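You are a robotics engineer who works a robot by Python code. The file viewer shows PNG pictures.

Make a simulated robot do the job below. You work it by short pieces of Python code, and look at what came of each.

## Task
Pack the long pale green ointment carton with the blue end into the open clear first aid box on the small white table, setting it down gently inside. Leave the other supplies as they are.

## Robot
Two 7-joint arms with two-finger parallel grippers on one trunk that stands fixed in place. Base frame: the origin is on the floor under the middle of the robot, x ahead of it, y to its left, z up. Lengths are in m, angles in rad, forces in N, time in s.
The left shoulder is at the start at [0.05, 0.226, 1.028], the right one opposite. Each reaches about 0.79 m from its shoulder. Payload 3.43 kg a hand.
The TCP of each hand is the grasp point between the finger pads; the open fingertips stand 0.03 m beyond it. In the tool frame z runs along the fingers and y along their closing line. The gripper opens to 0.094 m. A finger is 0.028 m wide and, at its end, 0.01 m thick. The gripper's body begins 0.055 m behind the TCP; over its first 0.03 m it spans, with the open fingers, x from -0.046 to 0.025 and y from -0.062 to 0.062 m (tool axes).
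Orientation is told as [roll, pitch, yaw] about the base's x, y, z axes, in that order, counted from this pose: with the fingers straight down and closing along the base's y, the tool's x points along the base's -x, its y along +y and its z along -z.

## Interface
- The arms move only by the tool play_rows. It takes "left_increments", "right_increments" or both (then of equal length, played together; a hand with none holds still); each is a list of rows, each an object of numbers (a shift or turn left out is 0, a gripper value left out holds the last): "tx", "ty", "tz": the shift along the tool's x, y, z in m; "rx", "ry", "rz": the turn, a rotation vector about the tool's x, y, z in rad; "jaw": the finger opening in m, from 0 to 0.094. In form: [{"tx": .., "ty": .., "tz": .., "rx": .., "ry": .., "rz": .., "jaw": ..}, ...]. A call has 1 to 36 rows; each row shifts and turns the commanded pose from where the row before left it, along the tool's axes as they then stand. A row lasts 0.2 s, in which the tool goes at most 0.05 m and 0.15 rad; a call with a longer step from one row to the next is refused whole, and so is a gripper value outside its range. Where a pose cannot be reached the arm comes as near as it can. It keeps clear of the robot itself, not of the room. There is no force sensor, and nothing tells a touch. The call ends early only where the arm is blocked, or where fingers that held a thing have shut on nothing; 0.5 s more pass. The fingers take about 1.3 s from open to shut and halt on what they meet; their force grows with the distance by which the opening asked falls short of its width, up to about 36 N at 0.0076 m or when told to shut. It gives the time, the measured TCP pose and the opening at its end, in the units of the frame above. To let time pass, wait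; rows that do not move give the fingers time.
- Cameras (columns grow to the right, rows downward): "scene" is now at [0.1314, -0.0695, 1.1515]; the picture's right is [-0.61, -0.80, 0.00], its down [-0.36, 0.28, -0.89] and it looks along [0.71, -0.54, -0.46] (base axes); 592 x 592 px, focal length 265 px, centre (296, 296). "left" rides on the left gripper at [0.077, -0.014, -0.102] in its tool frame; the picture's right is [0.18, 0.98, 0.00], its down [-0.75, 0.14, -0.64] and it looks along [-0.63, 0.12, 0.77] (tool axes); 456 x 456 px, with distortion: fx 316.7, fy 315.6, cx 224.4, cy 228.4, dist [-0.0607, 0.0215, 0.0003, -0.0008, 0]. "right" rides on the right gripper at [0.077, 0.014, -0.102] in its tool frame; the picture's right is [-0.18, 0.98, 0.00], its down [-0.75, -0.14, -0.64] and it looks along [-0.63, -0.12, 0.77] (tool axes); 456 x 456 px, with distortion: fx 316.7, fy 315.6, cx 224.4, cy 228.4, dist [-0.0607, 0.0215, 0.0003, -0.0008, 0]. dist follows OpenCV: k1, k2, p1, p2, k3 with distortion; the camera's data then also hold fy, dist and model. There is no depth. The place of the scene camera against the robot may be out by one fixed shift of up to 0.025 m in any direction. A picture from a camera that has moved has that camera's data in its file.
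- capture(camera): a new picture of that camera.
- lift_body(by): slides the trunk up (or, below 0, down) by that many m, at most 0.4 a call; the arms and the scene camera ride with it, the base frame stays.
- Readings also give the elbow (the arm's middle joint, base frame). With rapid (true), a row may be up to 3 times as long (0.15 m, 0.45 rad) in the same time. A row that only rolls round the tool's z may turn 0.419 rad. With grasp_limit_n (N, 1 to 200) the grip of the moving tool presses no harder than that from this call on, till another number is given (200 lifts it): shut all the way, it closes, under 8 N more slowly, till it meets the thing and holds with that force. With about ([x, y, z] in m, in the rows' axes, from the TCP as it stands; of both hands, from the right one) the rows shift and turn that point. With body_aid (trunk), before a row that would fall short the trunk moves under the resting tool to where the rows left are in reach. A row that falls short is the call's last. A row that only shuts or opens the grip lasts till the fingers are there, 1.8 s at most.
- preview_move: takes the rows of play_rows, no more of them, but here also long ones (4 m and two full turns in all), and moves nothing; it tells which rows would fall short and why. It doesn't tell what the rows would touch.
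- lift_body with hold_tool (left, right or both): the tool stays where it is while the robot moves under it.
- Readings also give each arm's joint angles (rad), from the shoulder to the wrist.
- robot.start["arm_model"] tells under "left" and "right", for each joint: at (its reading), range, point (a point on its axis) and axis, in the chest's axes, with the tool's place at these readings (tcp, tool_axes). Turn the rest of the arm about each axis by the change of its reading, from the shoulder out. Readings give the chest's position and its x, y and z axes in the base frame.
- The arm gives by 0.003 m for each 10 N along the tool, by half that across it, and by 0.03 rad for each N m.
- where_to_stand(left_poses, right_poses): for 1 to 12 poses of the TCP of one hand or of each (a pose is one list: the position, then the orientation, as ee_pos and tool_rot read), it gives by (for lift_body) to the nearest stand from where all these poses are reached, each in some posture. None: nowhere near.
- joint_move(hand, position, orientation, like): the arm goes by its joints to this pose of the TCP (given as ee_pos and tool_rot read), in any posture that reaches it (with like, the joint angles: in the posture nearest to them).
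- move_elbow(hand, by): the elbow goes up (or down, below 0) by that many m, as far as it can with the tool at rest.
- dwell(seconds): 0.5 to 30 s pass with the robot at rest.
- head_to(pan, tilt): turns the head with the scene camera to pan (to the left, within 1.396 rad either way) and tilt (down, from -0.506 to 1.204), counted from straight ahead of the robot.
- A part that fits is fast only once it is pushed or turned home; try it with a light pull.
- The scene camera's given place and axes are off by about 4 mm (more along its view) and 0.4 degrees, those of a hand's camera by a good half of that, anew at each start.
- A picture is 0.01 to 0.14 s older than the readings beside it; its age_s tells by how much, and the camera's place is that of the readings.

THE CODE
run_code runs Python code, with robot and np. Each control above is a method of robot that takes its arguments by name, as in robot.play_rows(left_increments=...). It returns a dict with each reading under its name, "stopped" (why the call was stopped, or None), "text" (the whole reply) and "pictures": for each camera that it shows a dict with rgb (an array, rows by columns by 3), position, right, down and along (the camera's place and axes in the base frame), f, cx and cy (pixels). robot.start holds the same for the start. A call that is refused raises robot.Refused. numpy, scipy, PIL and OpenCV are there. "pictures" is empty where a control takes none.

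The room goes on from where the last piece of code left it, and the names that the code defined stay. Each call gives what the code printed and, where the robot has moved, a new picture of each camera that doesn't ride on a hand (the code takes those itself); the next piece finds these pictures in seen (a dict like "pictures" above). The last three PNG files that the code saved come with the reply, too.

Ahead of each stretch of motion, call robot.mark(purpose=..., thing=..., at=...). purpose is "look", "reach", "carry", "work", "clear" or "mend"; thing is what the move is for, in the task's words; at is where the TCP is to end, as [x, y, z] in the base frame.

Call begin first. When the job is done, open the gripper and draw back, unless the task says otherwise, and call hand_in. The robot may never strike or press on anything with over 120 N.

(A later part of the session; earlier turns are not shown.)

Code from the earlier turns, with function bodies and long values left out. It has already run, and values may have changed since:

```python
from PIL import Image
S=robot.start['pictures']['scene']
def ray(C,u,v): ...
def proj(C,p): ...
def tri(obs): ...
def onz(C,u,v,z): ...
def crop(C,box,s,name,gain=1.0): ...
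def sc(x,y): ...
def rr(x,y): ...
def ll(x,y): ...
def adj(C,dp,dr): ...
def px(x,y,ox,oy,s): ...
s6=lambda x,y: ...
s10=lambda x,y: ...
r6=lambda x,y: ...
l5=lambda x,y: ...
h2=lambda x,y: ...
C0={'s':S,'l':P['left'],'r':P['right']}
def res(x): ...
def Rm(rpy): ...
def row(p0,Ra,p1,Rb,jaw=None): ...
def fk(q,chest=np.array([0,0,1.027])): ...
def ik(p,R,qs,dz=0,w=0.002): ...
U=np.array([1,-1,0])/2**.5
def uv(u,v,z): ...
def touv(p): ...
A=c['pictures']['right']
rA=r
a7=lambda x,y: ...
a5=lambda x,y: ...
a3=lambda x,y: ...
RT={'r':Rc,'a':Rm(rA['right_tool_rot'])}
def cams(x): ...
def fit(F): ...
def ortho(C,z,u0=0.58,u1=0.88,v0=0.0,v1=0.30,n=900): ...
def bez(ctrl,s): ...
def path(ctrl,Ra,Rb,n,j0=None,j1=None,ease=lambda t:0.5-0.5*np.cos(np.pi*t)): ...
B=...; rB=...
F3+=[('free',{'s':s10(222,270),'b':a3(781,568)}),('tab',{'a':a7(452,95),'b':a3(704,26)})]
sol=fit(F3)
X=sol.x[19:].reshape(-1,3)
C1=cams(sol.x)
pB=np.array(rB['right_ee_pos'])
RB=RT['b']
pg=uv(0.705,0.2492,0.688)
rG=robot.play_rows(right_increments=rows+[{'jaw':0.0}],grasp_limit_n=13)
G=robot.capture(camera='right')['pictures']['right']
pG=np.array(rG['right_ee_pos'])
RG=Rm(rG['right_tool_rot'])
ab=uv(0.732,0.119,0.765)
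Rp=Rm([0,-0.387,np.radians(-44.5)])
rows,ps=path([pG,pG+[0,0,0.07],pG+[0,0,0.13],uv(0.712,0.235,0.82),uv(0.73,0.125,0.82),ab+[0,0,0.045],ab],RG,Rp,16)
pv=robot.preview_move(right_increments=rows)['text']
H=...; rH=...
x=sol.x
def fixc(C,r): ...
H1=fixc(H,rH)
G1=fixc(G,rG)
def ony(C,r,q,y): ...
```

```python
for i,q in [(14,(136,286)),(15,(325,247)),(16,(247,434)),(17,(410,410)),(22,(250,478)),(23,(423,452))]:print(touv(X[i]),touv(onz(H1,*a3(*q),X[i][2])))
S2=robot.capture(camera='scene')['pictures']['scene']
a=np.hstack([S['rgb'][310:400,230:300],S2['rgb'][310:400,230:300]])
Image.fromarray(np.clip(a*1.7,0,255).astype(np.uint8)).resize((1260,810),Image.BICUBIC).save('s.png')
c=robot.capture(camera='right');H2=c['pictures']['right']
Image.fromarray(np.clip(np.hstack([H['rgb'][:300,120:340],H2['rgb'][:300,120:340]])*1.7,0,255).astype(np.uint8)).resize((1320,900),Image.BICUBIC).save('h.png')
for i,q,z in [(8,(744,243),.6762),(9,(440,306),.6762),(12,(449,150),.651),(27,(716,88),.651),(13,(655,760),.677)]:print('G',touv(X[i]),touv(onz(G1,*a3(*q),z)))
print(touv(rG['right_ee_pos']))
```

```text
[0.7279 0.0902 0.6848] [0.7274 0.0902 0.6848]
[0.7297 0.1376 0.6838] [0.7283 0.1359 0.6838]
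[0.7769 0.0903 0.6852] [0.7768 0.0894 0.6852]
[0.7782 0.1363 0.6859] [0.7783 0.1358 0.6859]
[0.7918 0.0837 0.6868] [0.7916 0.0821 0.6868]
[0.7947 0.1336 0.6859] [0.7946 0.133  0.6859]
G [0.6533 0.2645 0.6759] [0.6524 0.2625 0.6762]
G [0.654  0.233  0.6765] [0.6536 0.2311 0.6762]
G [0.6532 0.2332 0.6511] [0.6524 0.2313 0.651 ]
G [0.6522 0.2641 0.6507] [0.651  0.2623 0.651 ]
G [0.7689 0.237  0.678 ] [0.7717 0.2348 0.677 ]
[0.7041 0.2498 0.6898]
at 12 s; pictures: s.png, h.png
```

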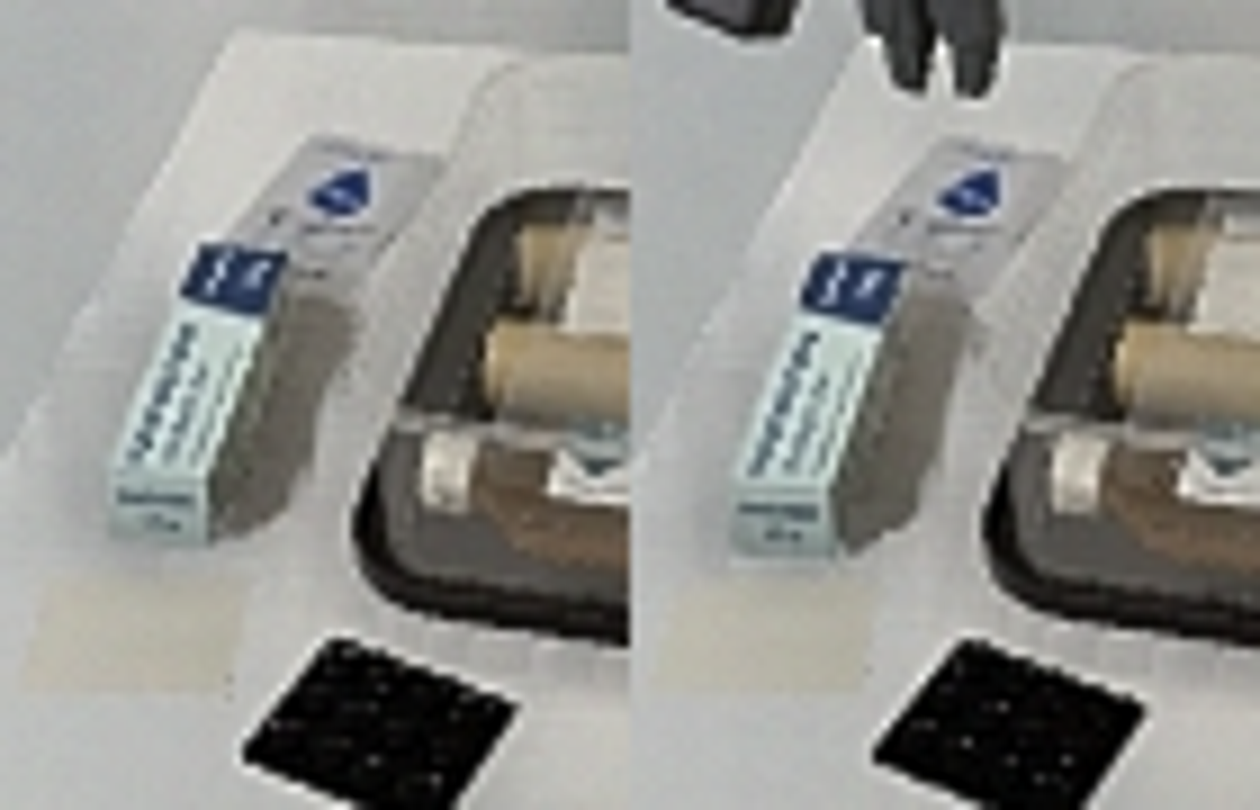

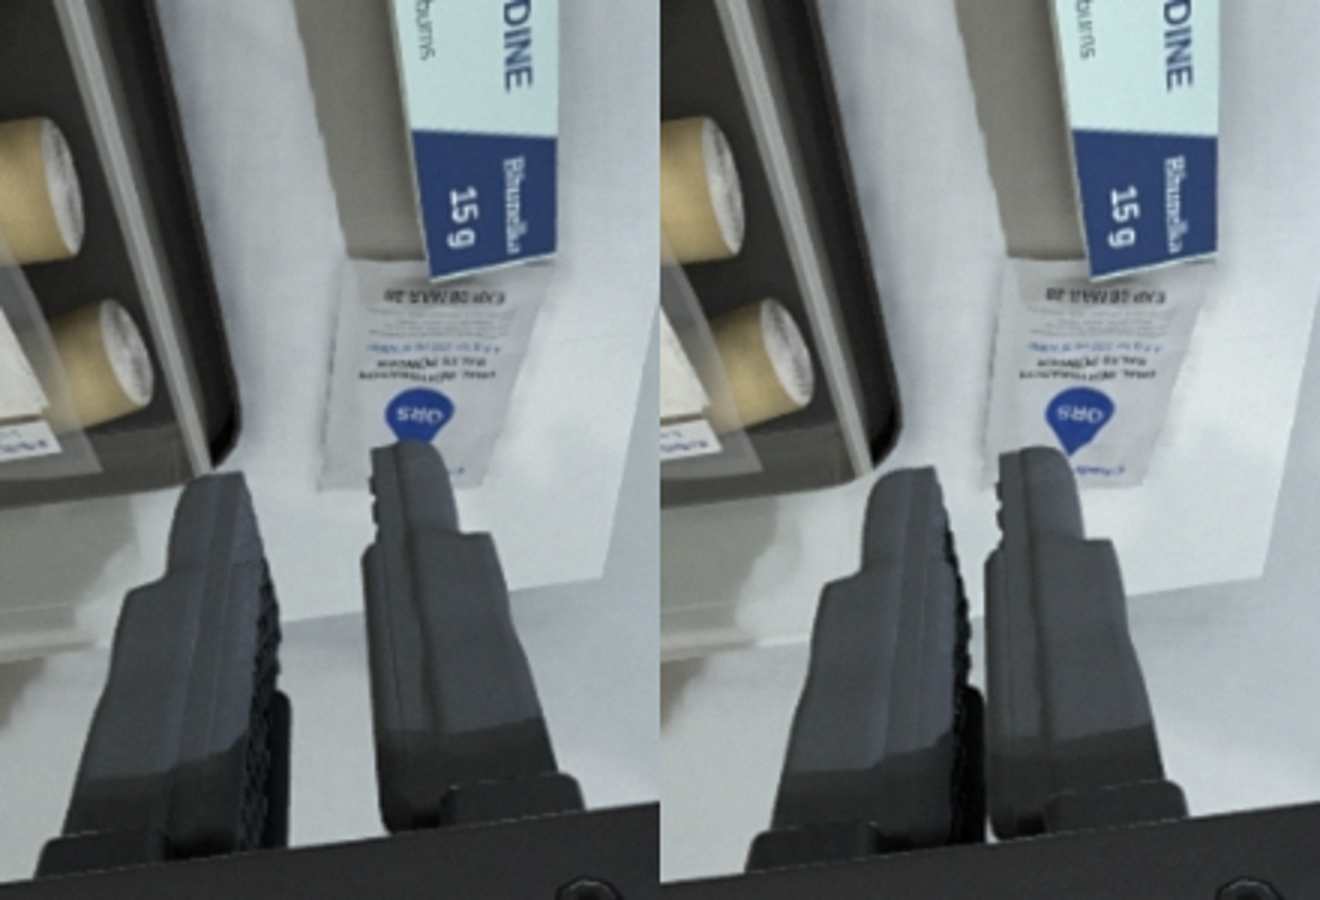

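```python
pH=np.array(rH['right_ee_pos']);RH=Rm(rH['right_tool_rot'])
pg=uv(0.700,0.2515,0.6858);Rg=Rm([0,-0.387,np.radians(-42.7)])
rows,ps=path([pH,uv(0.697,0.2515,0.80),uv(0.695,0.2515,0.75),pg],RH,Rg,12,j1=0.052)
print(np.array([touv(p) for p in ps]))
pv=robot.preview_move(right_increments=rows)['text'];print(pv)
if 'every row' in pv:
    robot.mark(purpose='mend',thing='pale green ointment carton',at=[float(x) for x in pg])
    rG=robot.play_rows(right_increments=rows+[{'jaw':0.022},{'jaw':0.022}],grasp_limit_n=200);print(rG['text'],touv(rG['right_ee_pos']))
    G2=robot.capture(camera='right')['pictures']['right'];crop(G2,(0,0,456,300),3,'g.png',1.5);crop(G2,(130,120,330,290),6,'g2.png',2.2)
```

```text
[[0.7148 0.2085 0.8076]
 [0.7139 0.2107 0.8072]
 [0.7114 0.2166 0.8055]
 [0.708  0.2248 0.8016]
 [0.7043 0.2334 0.7944]
 [0.7011 0.2408 0.7831]
 [0.6989 0.2461 0.7679]
 [0.6978 0.2493 0.7499]
 [0.6977 0.2508 0.7308]
 [0.6983 0.2514 0.713 ]
 [0.6991 0.2515 0.6985]
 [0.6998 0.2515 0.6891]
 [0.7    0.2515 0.6858]]
every row is in reach
t: 16.4
left_ee_pos: [0.4057, -0.0643, 0.9735]
left_tool_rot: [0.001, 0.001, 0.001]
left_width: 0.0938
left_joint angles: [1.698, 0.014, -1.279, 1.429, 1.662, -1.878, 1.449]
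left_elbow: [0.353, 0.209, 1.0692]
right_ee_pos: [0.6743, -0.3159, 0.6877]
right_tool_rot: [0.002, -0.388, -0.747]
right_width: 0.0278
right_joint angles: [1.244, 0.244, -1.318, 0.365, -2.171, 1.096, -2.168]
right_elbow: [0.3332, -0.2811, 0.9369]
right joints allow a turn about the tool's z of: [5.236, -0.873]
trunk travel left (down, up): [-0.055, 0.211]
chest position: [-0.0005, 0.0003, 1.0272]
chest axes: [[1.0, 0.0, 0.0002], [0.0, 1.0, -0.0002], [-0.0002, 0.0002, 1.0]]
head pan, tilt: [-0.651, 0.476] [0.7002 0.2534 0.6877]
at 16 s; pictures: scene, g.png, g2.png
```

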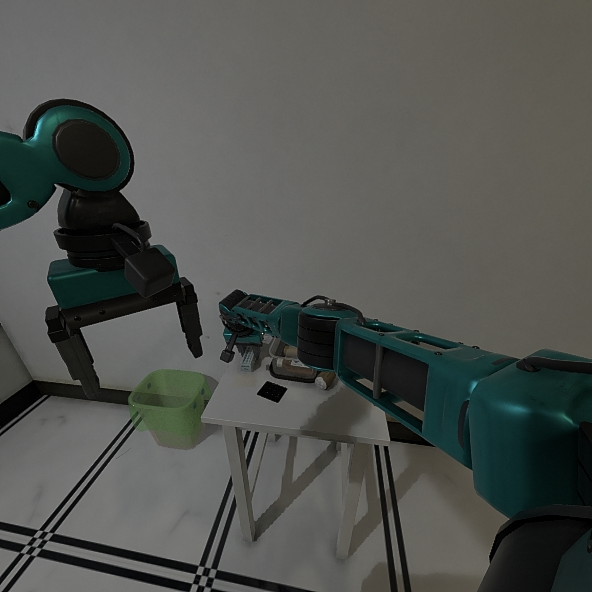

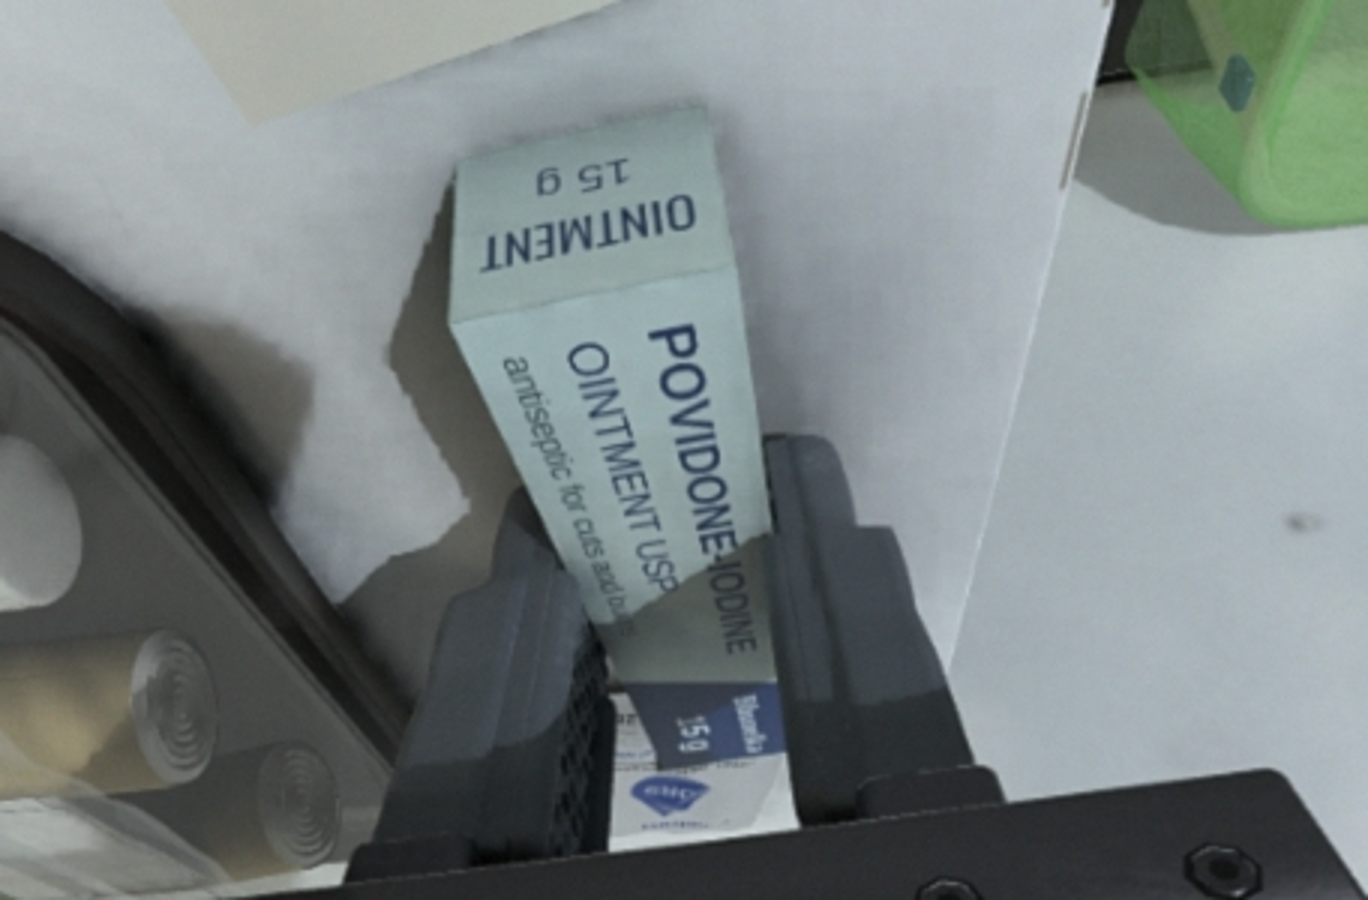

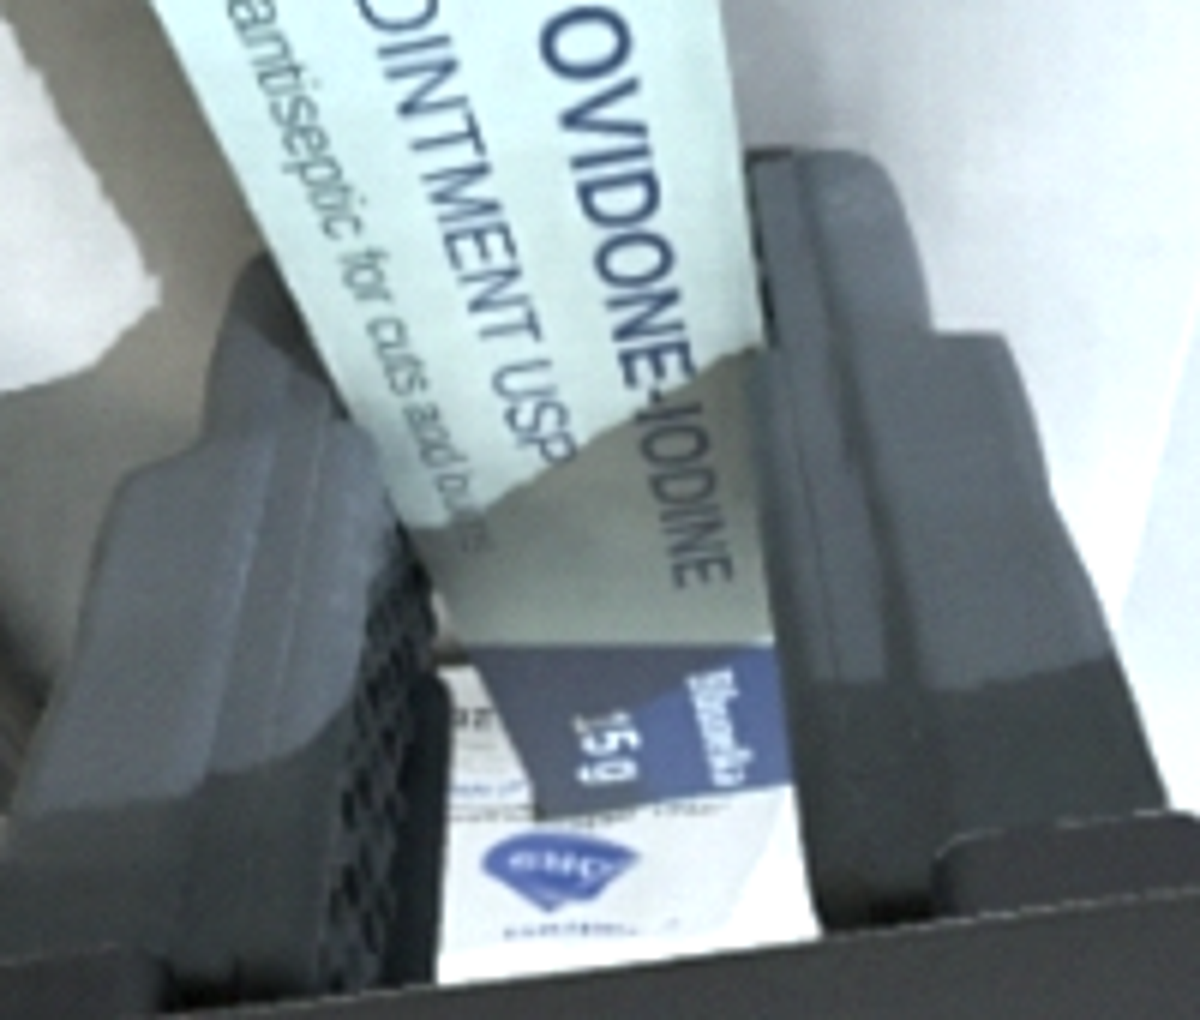

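```python
pG=np.array(rG['right_ee_pos']);RG=Rm(rG['right_tool_rot'])
rows,ps=path([pG,pG+[0,0,0.035]],RG,RG,5)
robot.mark(purpose='carry',thing='pale green ointment carton',at=[float(x) for x in uv(0.732,0.119,0.723)])
rL=robot.play_rows(right_increments=rows);print(rL['stopped'],rL['right_width'],rL['t'],touv(rL['right_ee_pos']))
L=robot.capture(camera='right')['pictures']['right'];crop(L,(0,0,456,300),3,'g.png',1.5)
```

```text
None 0.0271 17.7 [0.6993 0.2506 0.7222]
at 18 s; pictures: scene, g.png
```

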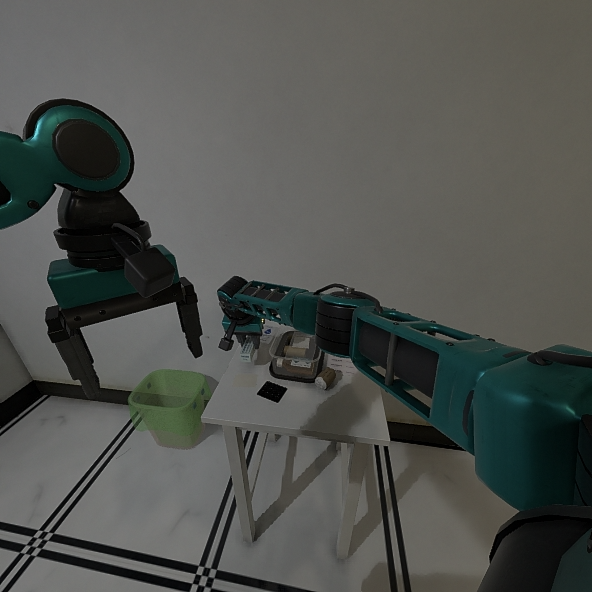

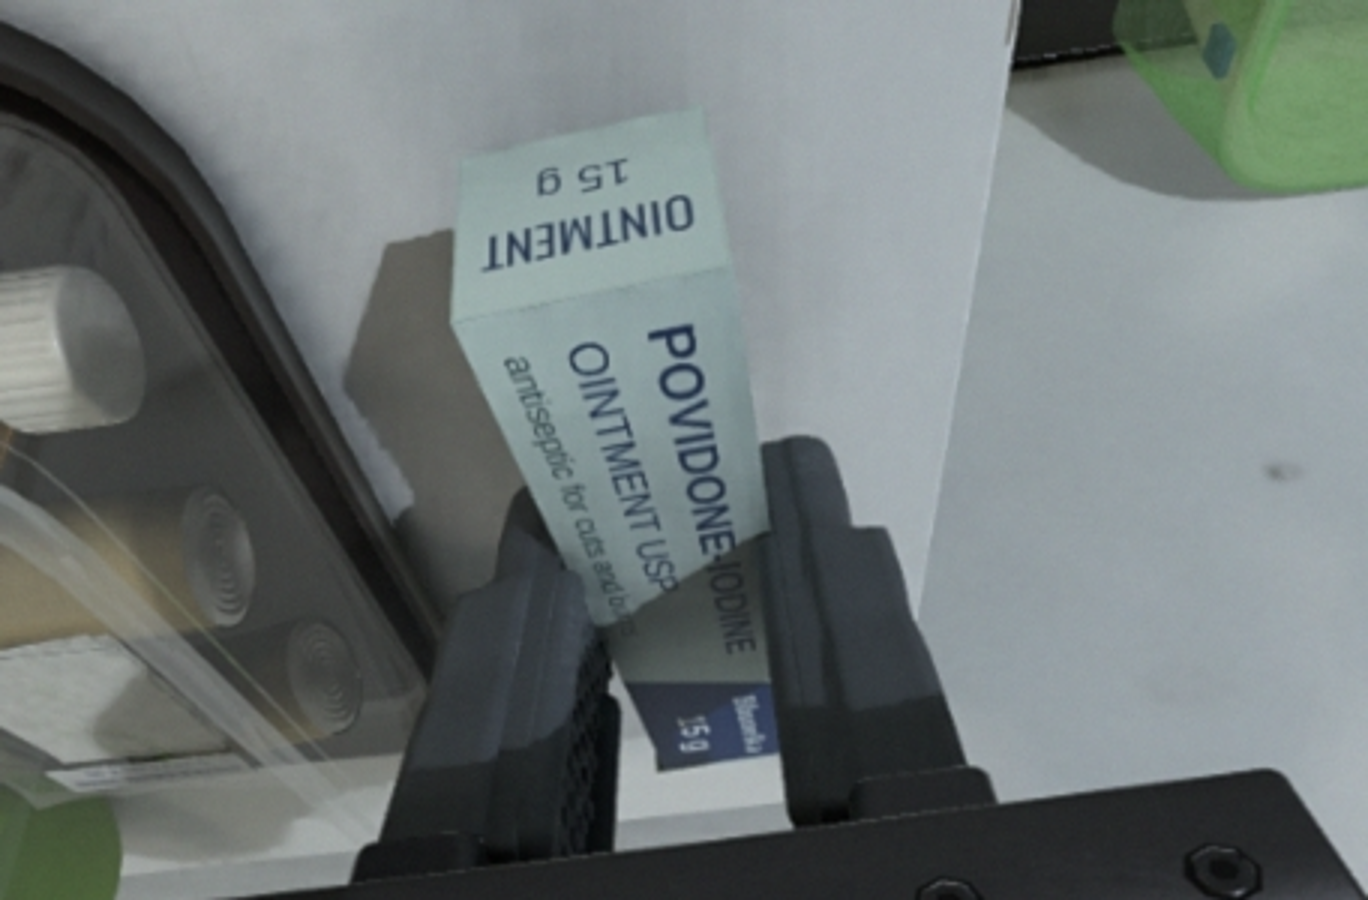

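```python
pL=np.array(rL['right_ee_pos']);RL=Rm(rL['right_tool_rot'])
ab=uv(0.731,0.120,0.75);Rp=Rm([0,-0.395,np.radians(-44.5)])
rows,ps=path([pL,pL+[0,0,0.075],uv(0.708,0.24,0.815),uv(0.728,0.125,0.815),ab+[0,0,0.05],ab],RL,Rp,15)
print(np.array([touv(p) for p in ps]))
pv=robot.preview_move(right_increments=rows)['text'];print(pv)
if 'every row' in pv:
    rK=robot.play_rows(right_increments=rows);print(rK['stopped'],rK['right_width'],rK['right_tool_rot'],touv(rK['right_ee_pos']))
    K=robot.capture(camera='right')['pictures']['right'];crop(K,(0,0,456,300),3,'h.png',1.5)
```

```text
[[0.6993 0.2506 0.7222]
 [0.6993 0.2506 0.7262]
 [0.6995 0.2503 0.7374]
 [0.7001 0.2489 0.7531]
 [0.7017 0.2445 0.7702]
 [0.7046 0.2347 0.7857]
 [0.7089 0.2181 0.7972]
 [0.7142 0.1958 0.8037]
 [0.7196 0.1714 0.8049]
 [0.7243 0.1496 0.8012]
 [0.7277 0.1339 0.7933]
 [0.7297 0.125  0.7826]
 [0.7306 0.1212 0.7708]
 [0.7309 0.1202 0.7602]
 [0.731  0.12   0.7527]
 [0.731  0.12   0.75  ]]
every row is in reach
None 0.0271 [0.001, -0.392, -0.773] [0.7338 0.1214 0.7493]
at 21 s; pictures: scene, h.png
```

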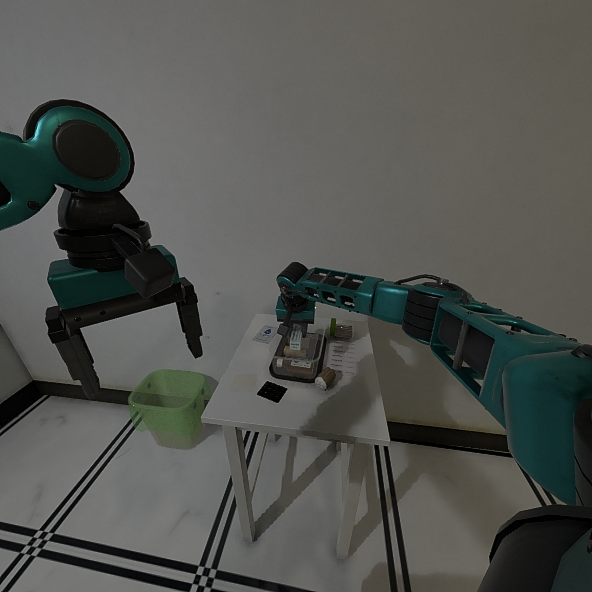

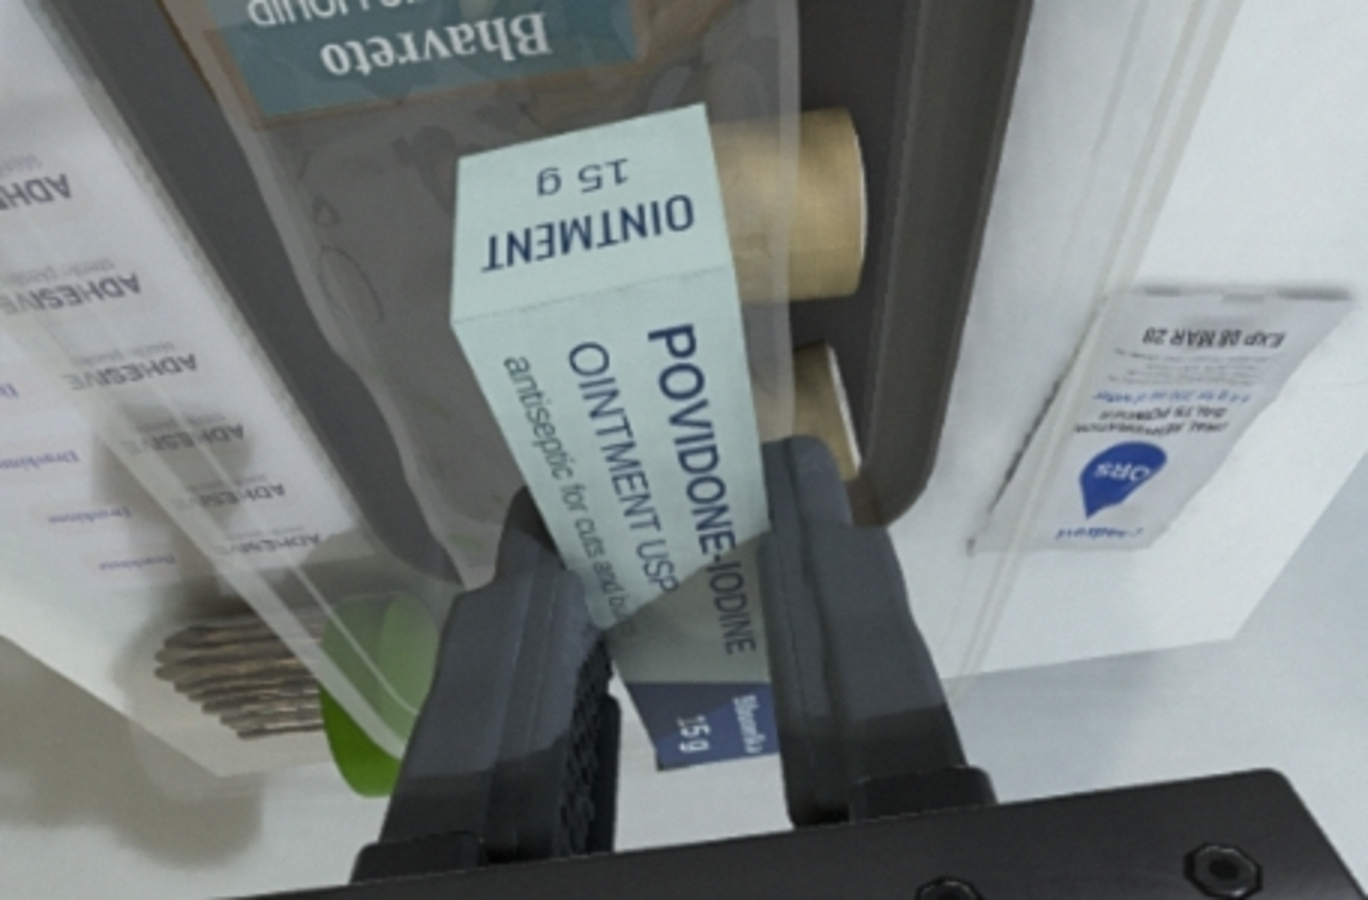

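```python
F4=[(t,dict(o)) for t,o in F3]
for i,q in [(14,(136,286)),(15,(325,247)),(16,(247,434)),(17,(410,410)),(22,(250,478)),(23,(423,452)),(20,(197,86))]:F4[i][1]['h']=a3(*q)
F4[20][1]['k']=a3(636,57);F4[21][1]['k']=a3(265,116)
del F4[20][1]['r'],F4[21][1]['r']
C0['h']=H;RT['h']=RH;C0['k']=K;RT['k']=Rm(rK['right_tool_rot'])
s4=fit(F4);X4=s4.x[19:].reshape(-1,3);print(s4.cost,s4.x[18])
for i in list(range(8,24))+[27]:print(i,touv(X4[i]))
h=max(X4[[14,15,16,17,22,23],2])-s4.x[18];print('support above table',h)
pK=np.array(rK['right_ee_pos']);RK=RT['k']
tz_=0.6877+h
if 0.032<h<0.039:
    tgt=np.r_[pK[:2],tz_]
    rows,ps=path([pK,tgt],RK,RK,8,ease=lambda t:1-(1-t)**2*(1+t))
    print(ps[:,2].round(4))
    rP=robot.play_rows(right_increments=rows);print(rP['stopped'],rP['right_width'],rP['right_tool_rot'],touv(rP['right_ee_pos']))
    Q=robot.capture(camera='right')['pictures']['right'];crop(Q,(0,0,456,300),3,'h.png',1.5)
    crop(robot.capture(camera='scene')['pictures']['scene'],(240,300,360,400),9,'s.png',1.7)
```

```text
38.9975050307434 0.6490232977602075
8 [0.656  0.2644 0.6739]
9 [0.6564 0.2329 0.6746]
10 [0.7335 0.2352 0.675 ]
11 [0.7425 0.2668 0.6749]
12 [0.6556 0.2332 0.6492]
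13 [0.7713 0.2364 0.6761]
14 [0.7294 0.09   0.6826]
15 [0.7305 0.137  0.6823]
16 [0.7781 0.0897 0.6837]
17 [0.78   0.1356 0.6841]
18 [0.657  0.1309 0.6792]
19 [0.6537 0.0783 0.679 ]
20 [0.6926 0.128  0.6805]
21 [0.6881 0.0774 0.6828]
22 [0.7922 0.0828 0.6859]
23 [0.7963 0.1328 0.6841]
27 [0.6548 0.2641 0.6489]
support above table 0.036907075168637116
[0.7493 0.7459 0.742  0.7379 0.7339 0.7302 0.7273 0.7253 0.7246]
None 0.0271 [0.002, -0.396, -0.771] [0.7322 0.1206 0.7255]
at 23 s; pictures: scene, h.png, s.png
```

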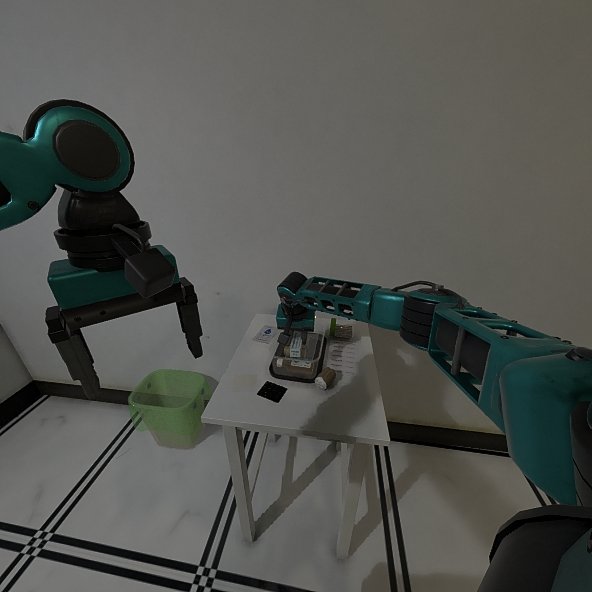

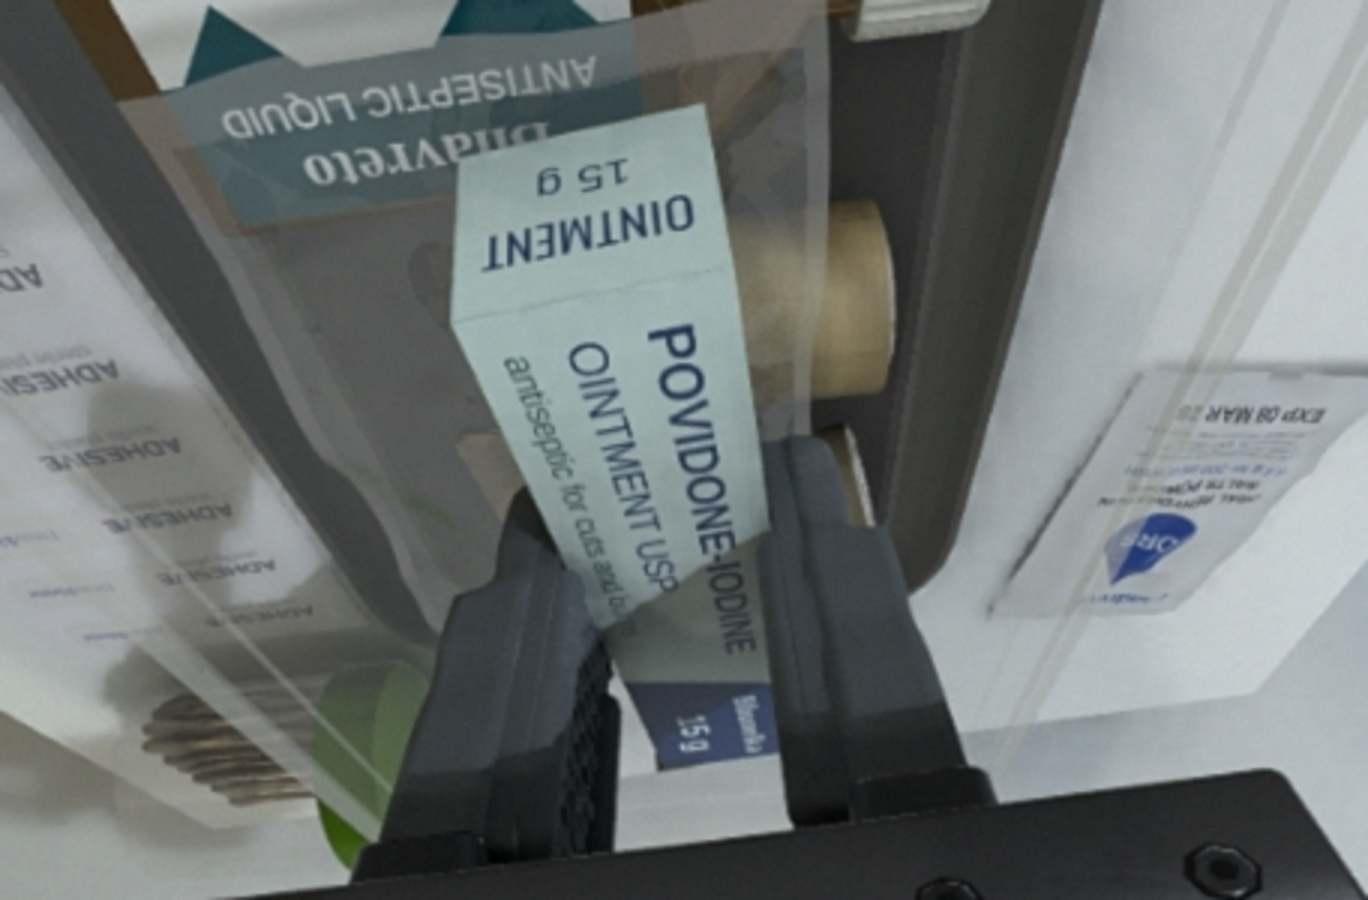

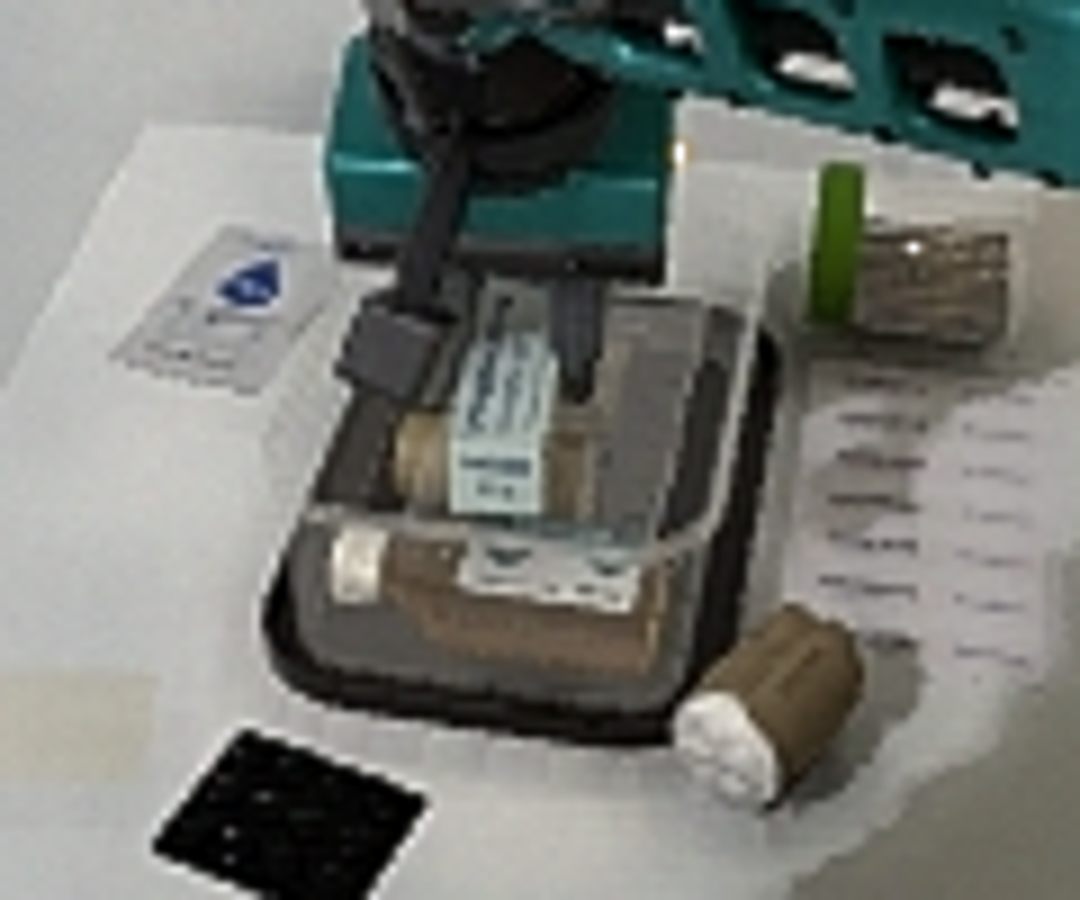

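```python
pP=np.array(rP['right_ee_pos']);RP=Rm(rP['right_tool_rot'])
rows,ps=path([pP,pP-[0,0,0.003]],RP,RP,3)
rP2=robot.play_rows(right_increments=rows);print(rP2['stopped'],rP2['right_width'],rP2['right_tool_rot'],touv(rP2['right_ee_pos']))
Q2=robot.capture(camera='right')['pictures']['right'];crop(Q2,(0,0,456,300),3,'h.png',1.5)
x=s4.x;C4=cams(x);Q1=fixc(Q,rP)
print('pouch corner',touv(tri([(C4['a'],*a5(244,430)),(Q1,*a3(117,102))])[0]),'gauze corner',touv(tri([(C4['a'],*a5(426,684)),(C4['h'],*a3(136,286)),(Q1,*a3(455,437))])[0]))
```

```text
None 0.0271 [0.004, -0.399, -0.773] [0.7323 0.1209 0.7245]
pouch corner [0.6696 0.0745 0.6852] gauze corner [0.7296 0.0895 0.6823]
at 24 s; pictures: scene, h.png
```

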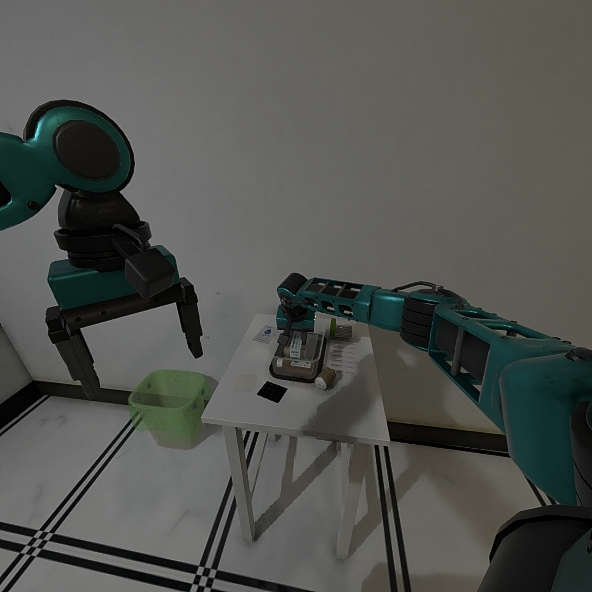

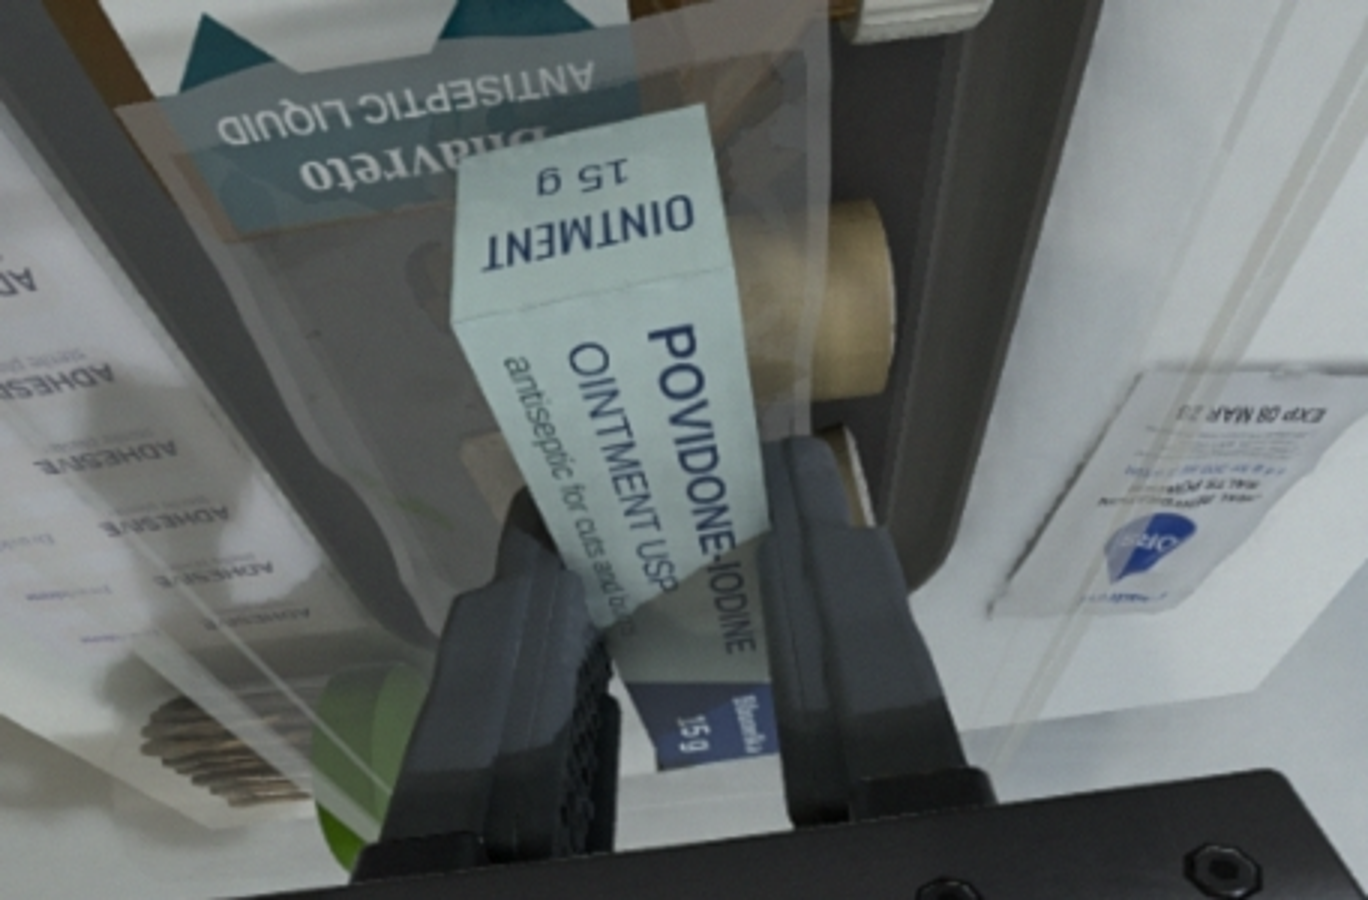

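```python
pP=np.array(rP2['right_ee_pos']);RP=Rm(rP2['right_tool_rot'])
end=uv(0.635,0.121,0.875);Re=Rm([0,-0.22,-0.773])
rows,ps=path([pP,pP+[0,0,0.06],pP+[0,0,0.11]-0.03*U,end],RP,Re,11,j1=0.05)
rows=[{'jaw':0.05},{'jaw':0.05}]+rows
pv=robot.preview_move(right_increments=rows)['text'];print(pv)
if 'every row' in pv:
    robot.mark(purpose='clear',thing='pale green ointment carton',at=[float(x) for x in end])
    rE=robot.play_rows(right_increments=rows);print(rE['stopped'],rE['right_width'],touv(rE['right_ee_pos']))
    E=robot.capture(camera='right')['pictures']['right'];crop(E,(0,0,456,300),3,'h.png',1.5)
    SE=robot.capture(camera='scene')['pictures']['scene'];crop(SE,(230,310,350,400),10,'s.png',1.7)
```

```text
every row is in reach
None 0.0502 [0.6356 0.122  0.8721]
at 27 s; pictures: scene, h.png, s.png
```

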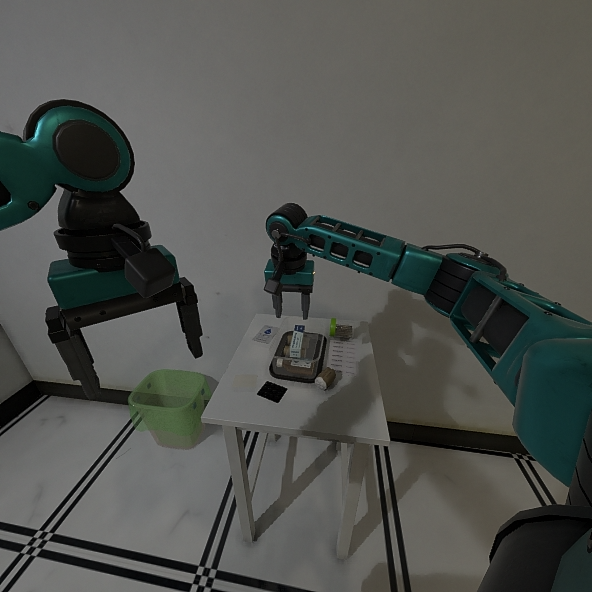

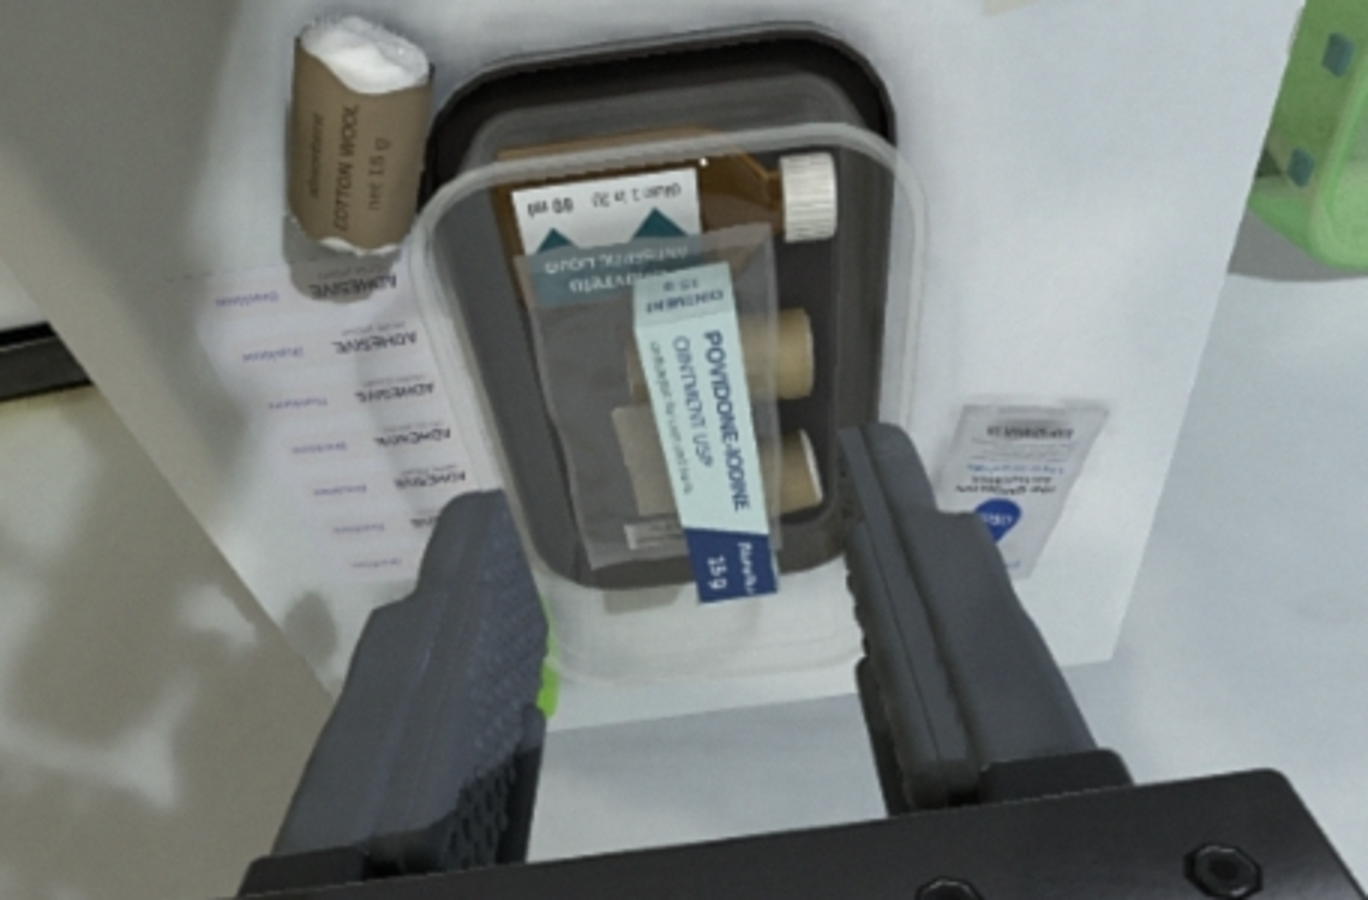

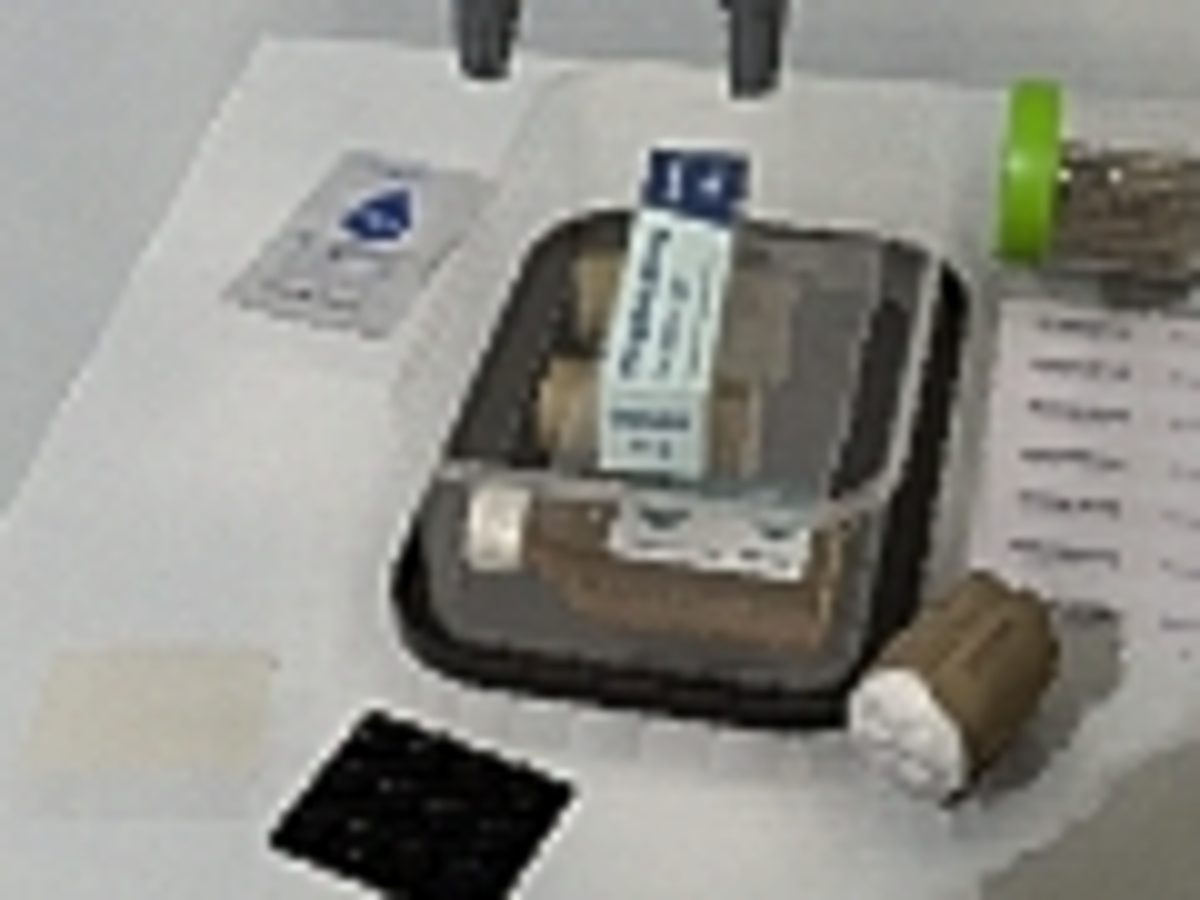

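```python
E1=fixc(E,rE);SE1=adj(SE,x[:3],x[3:6])
pts=[tri([(SE1,*s10(*a)),(E1,*a3(*b))])[0] for a,b in [((603,385),(737,310)),((708,392),(637,325)),((652,148),(778,593)),((750,153),(699,604))]]
for p in pts:print(touv(p))
print('width',np.linalg.norm(pts[0]-pts[1]),np.linalg.norm(pts[2]-pts[3]))
crop(E,(195,75,275,210),7,'h.png',1.5)
```

```text
[0.6826 0.136  0.7135]
[0.6809 0.1079 0.715 ]
[0.797  0.1375 0.7154]
[0.7956 0.1078 0.7167]
width 0.028233844938300556 0.029760544349860293
at 27 s; pictures: h.png
```

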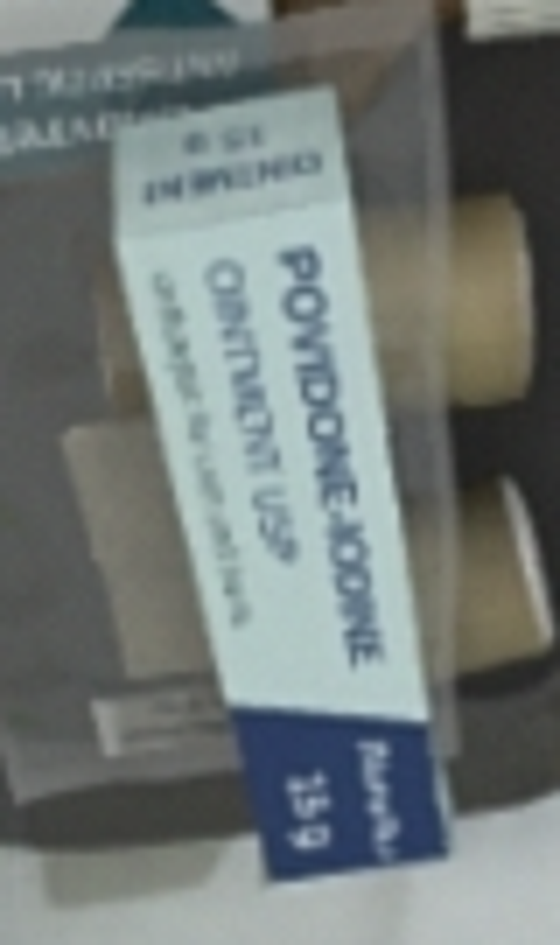

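Request:
hand_in()

```text
Handed in.
```

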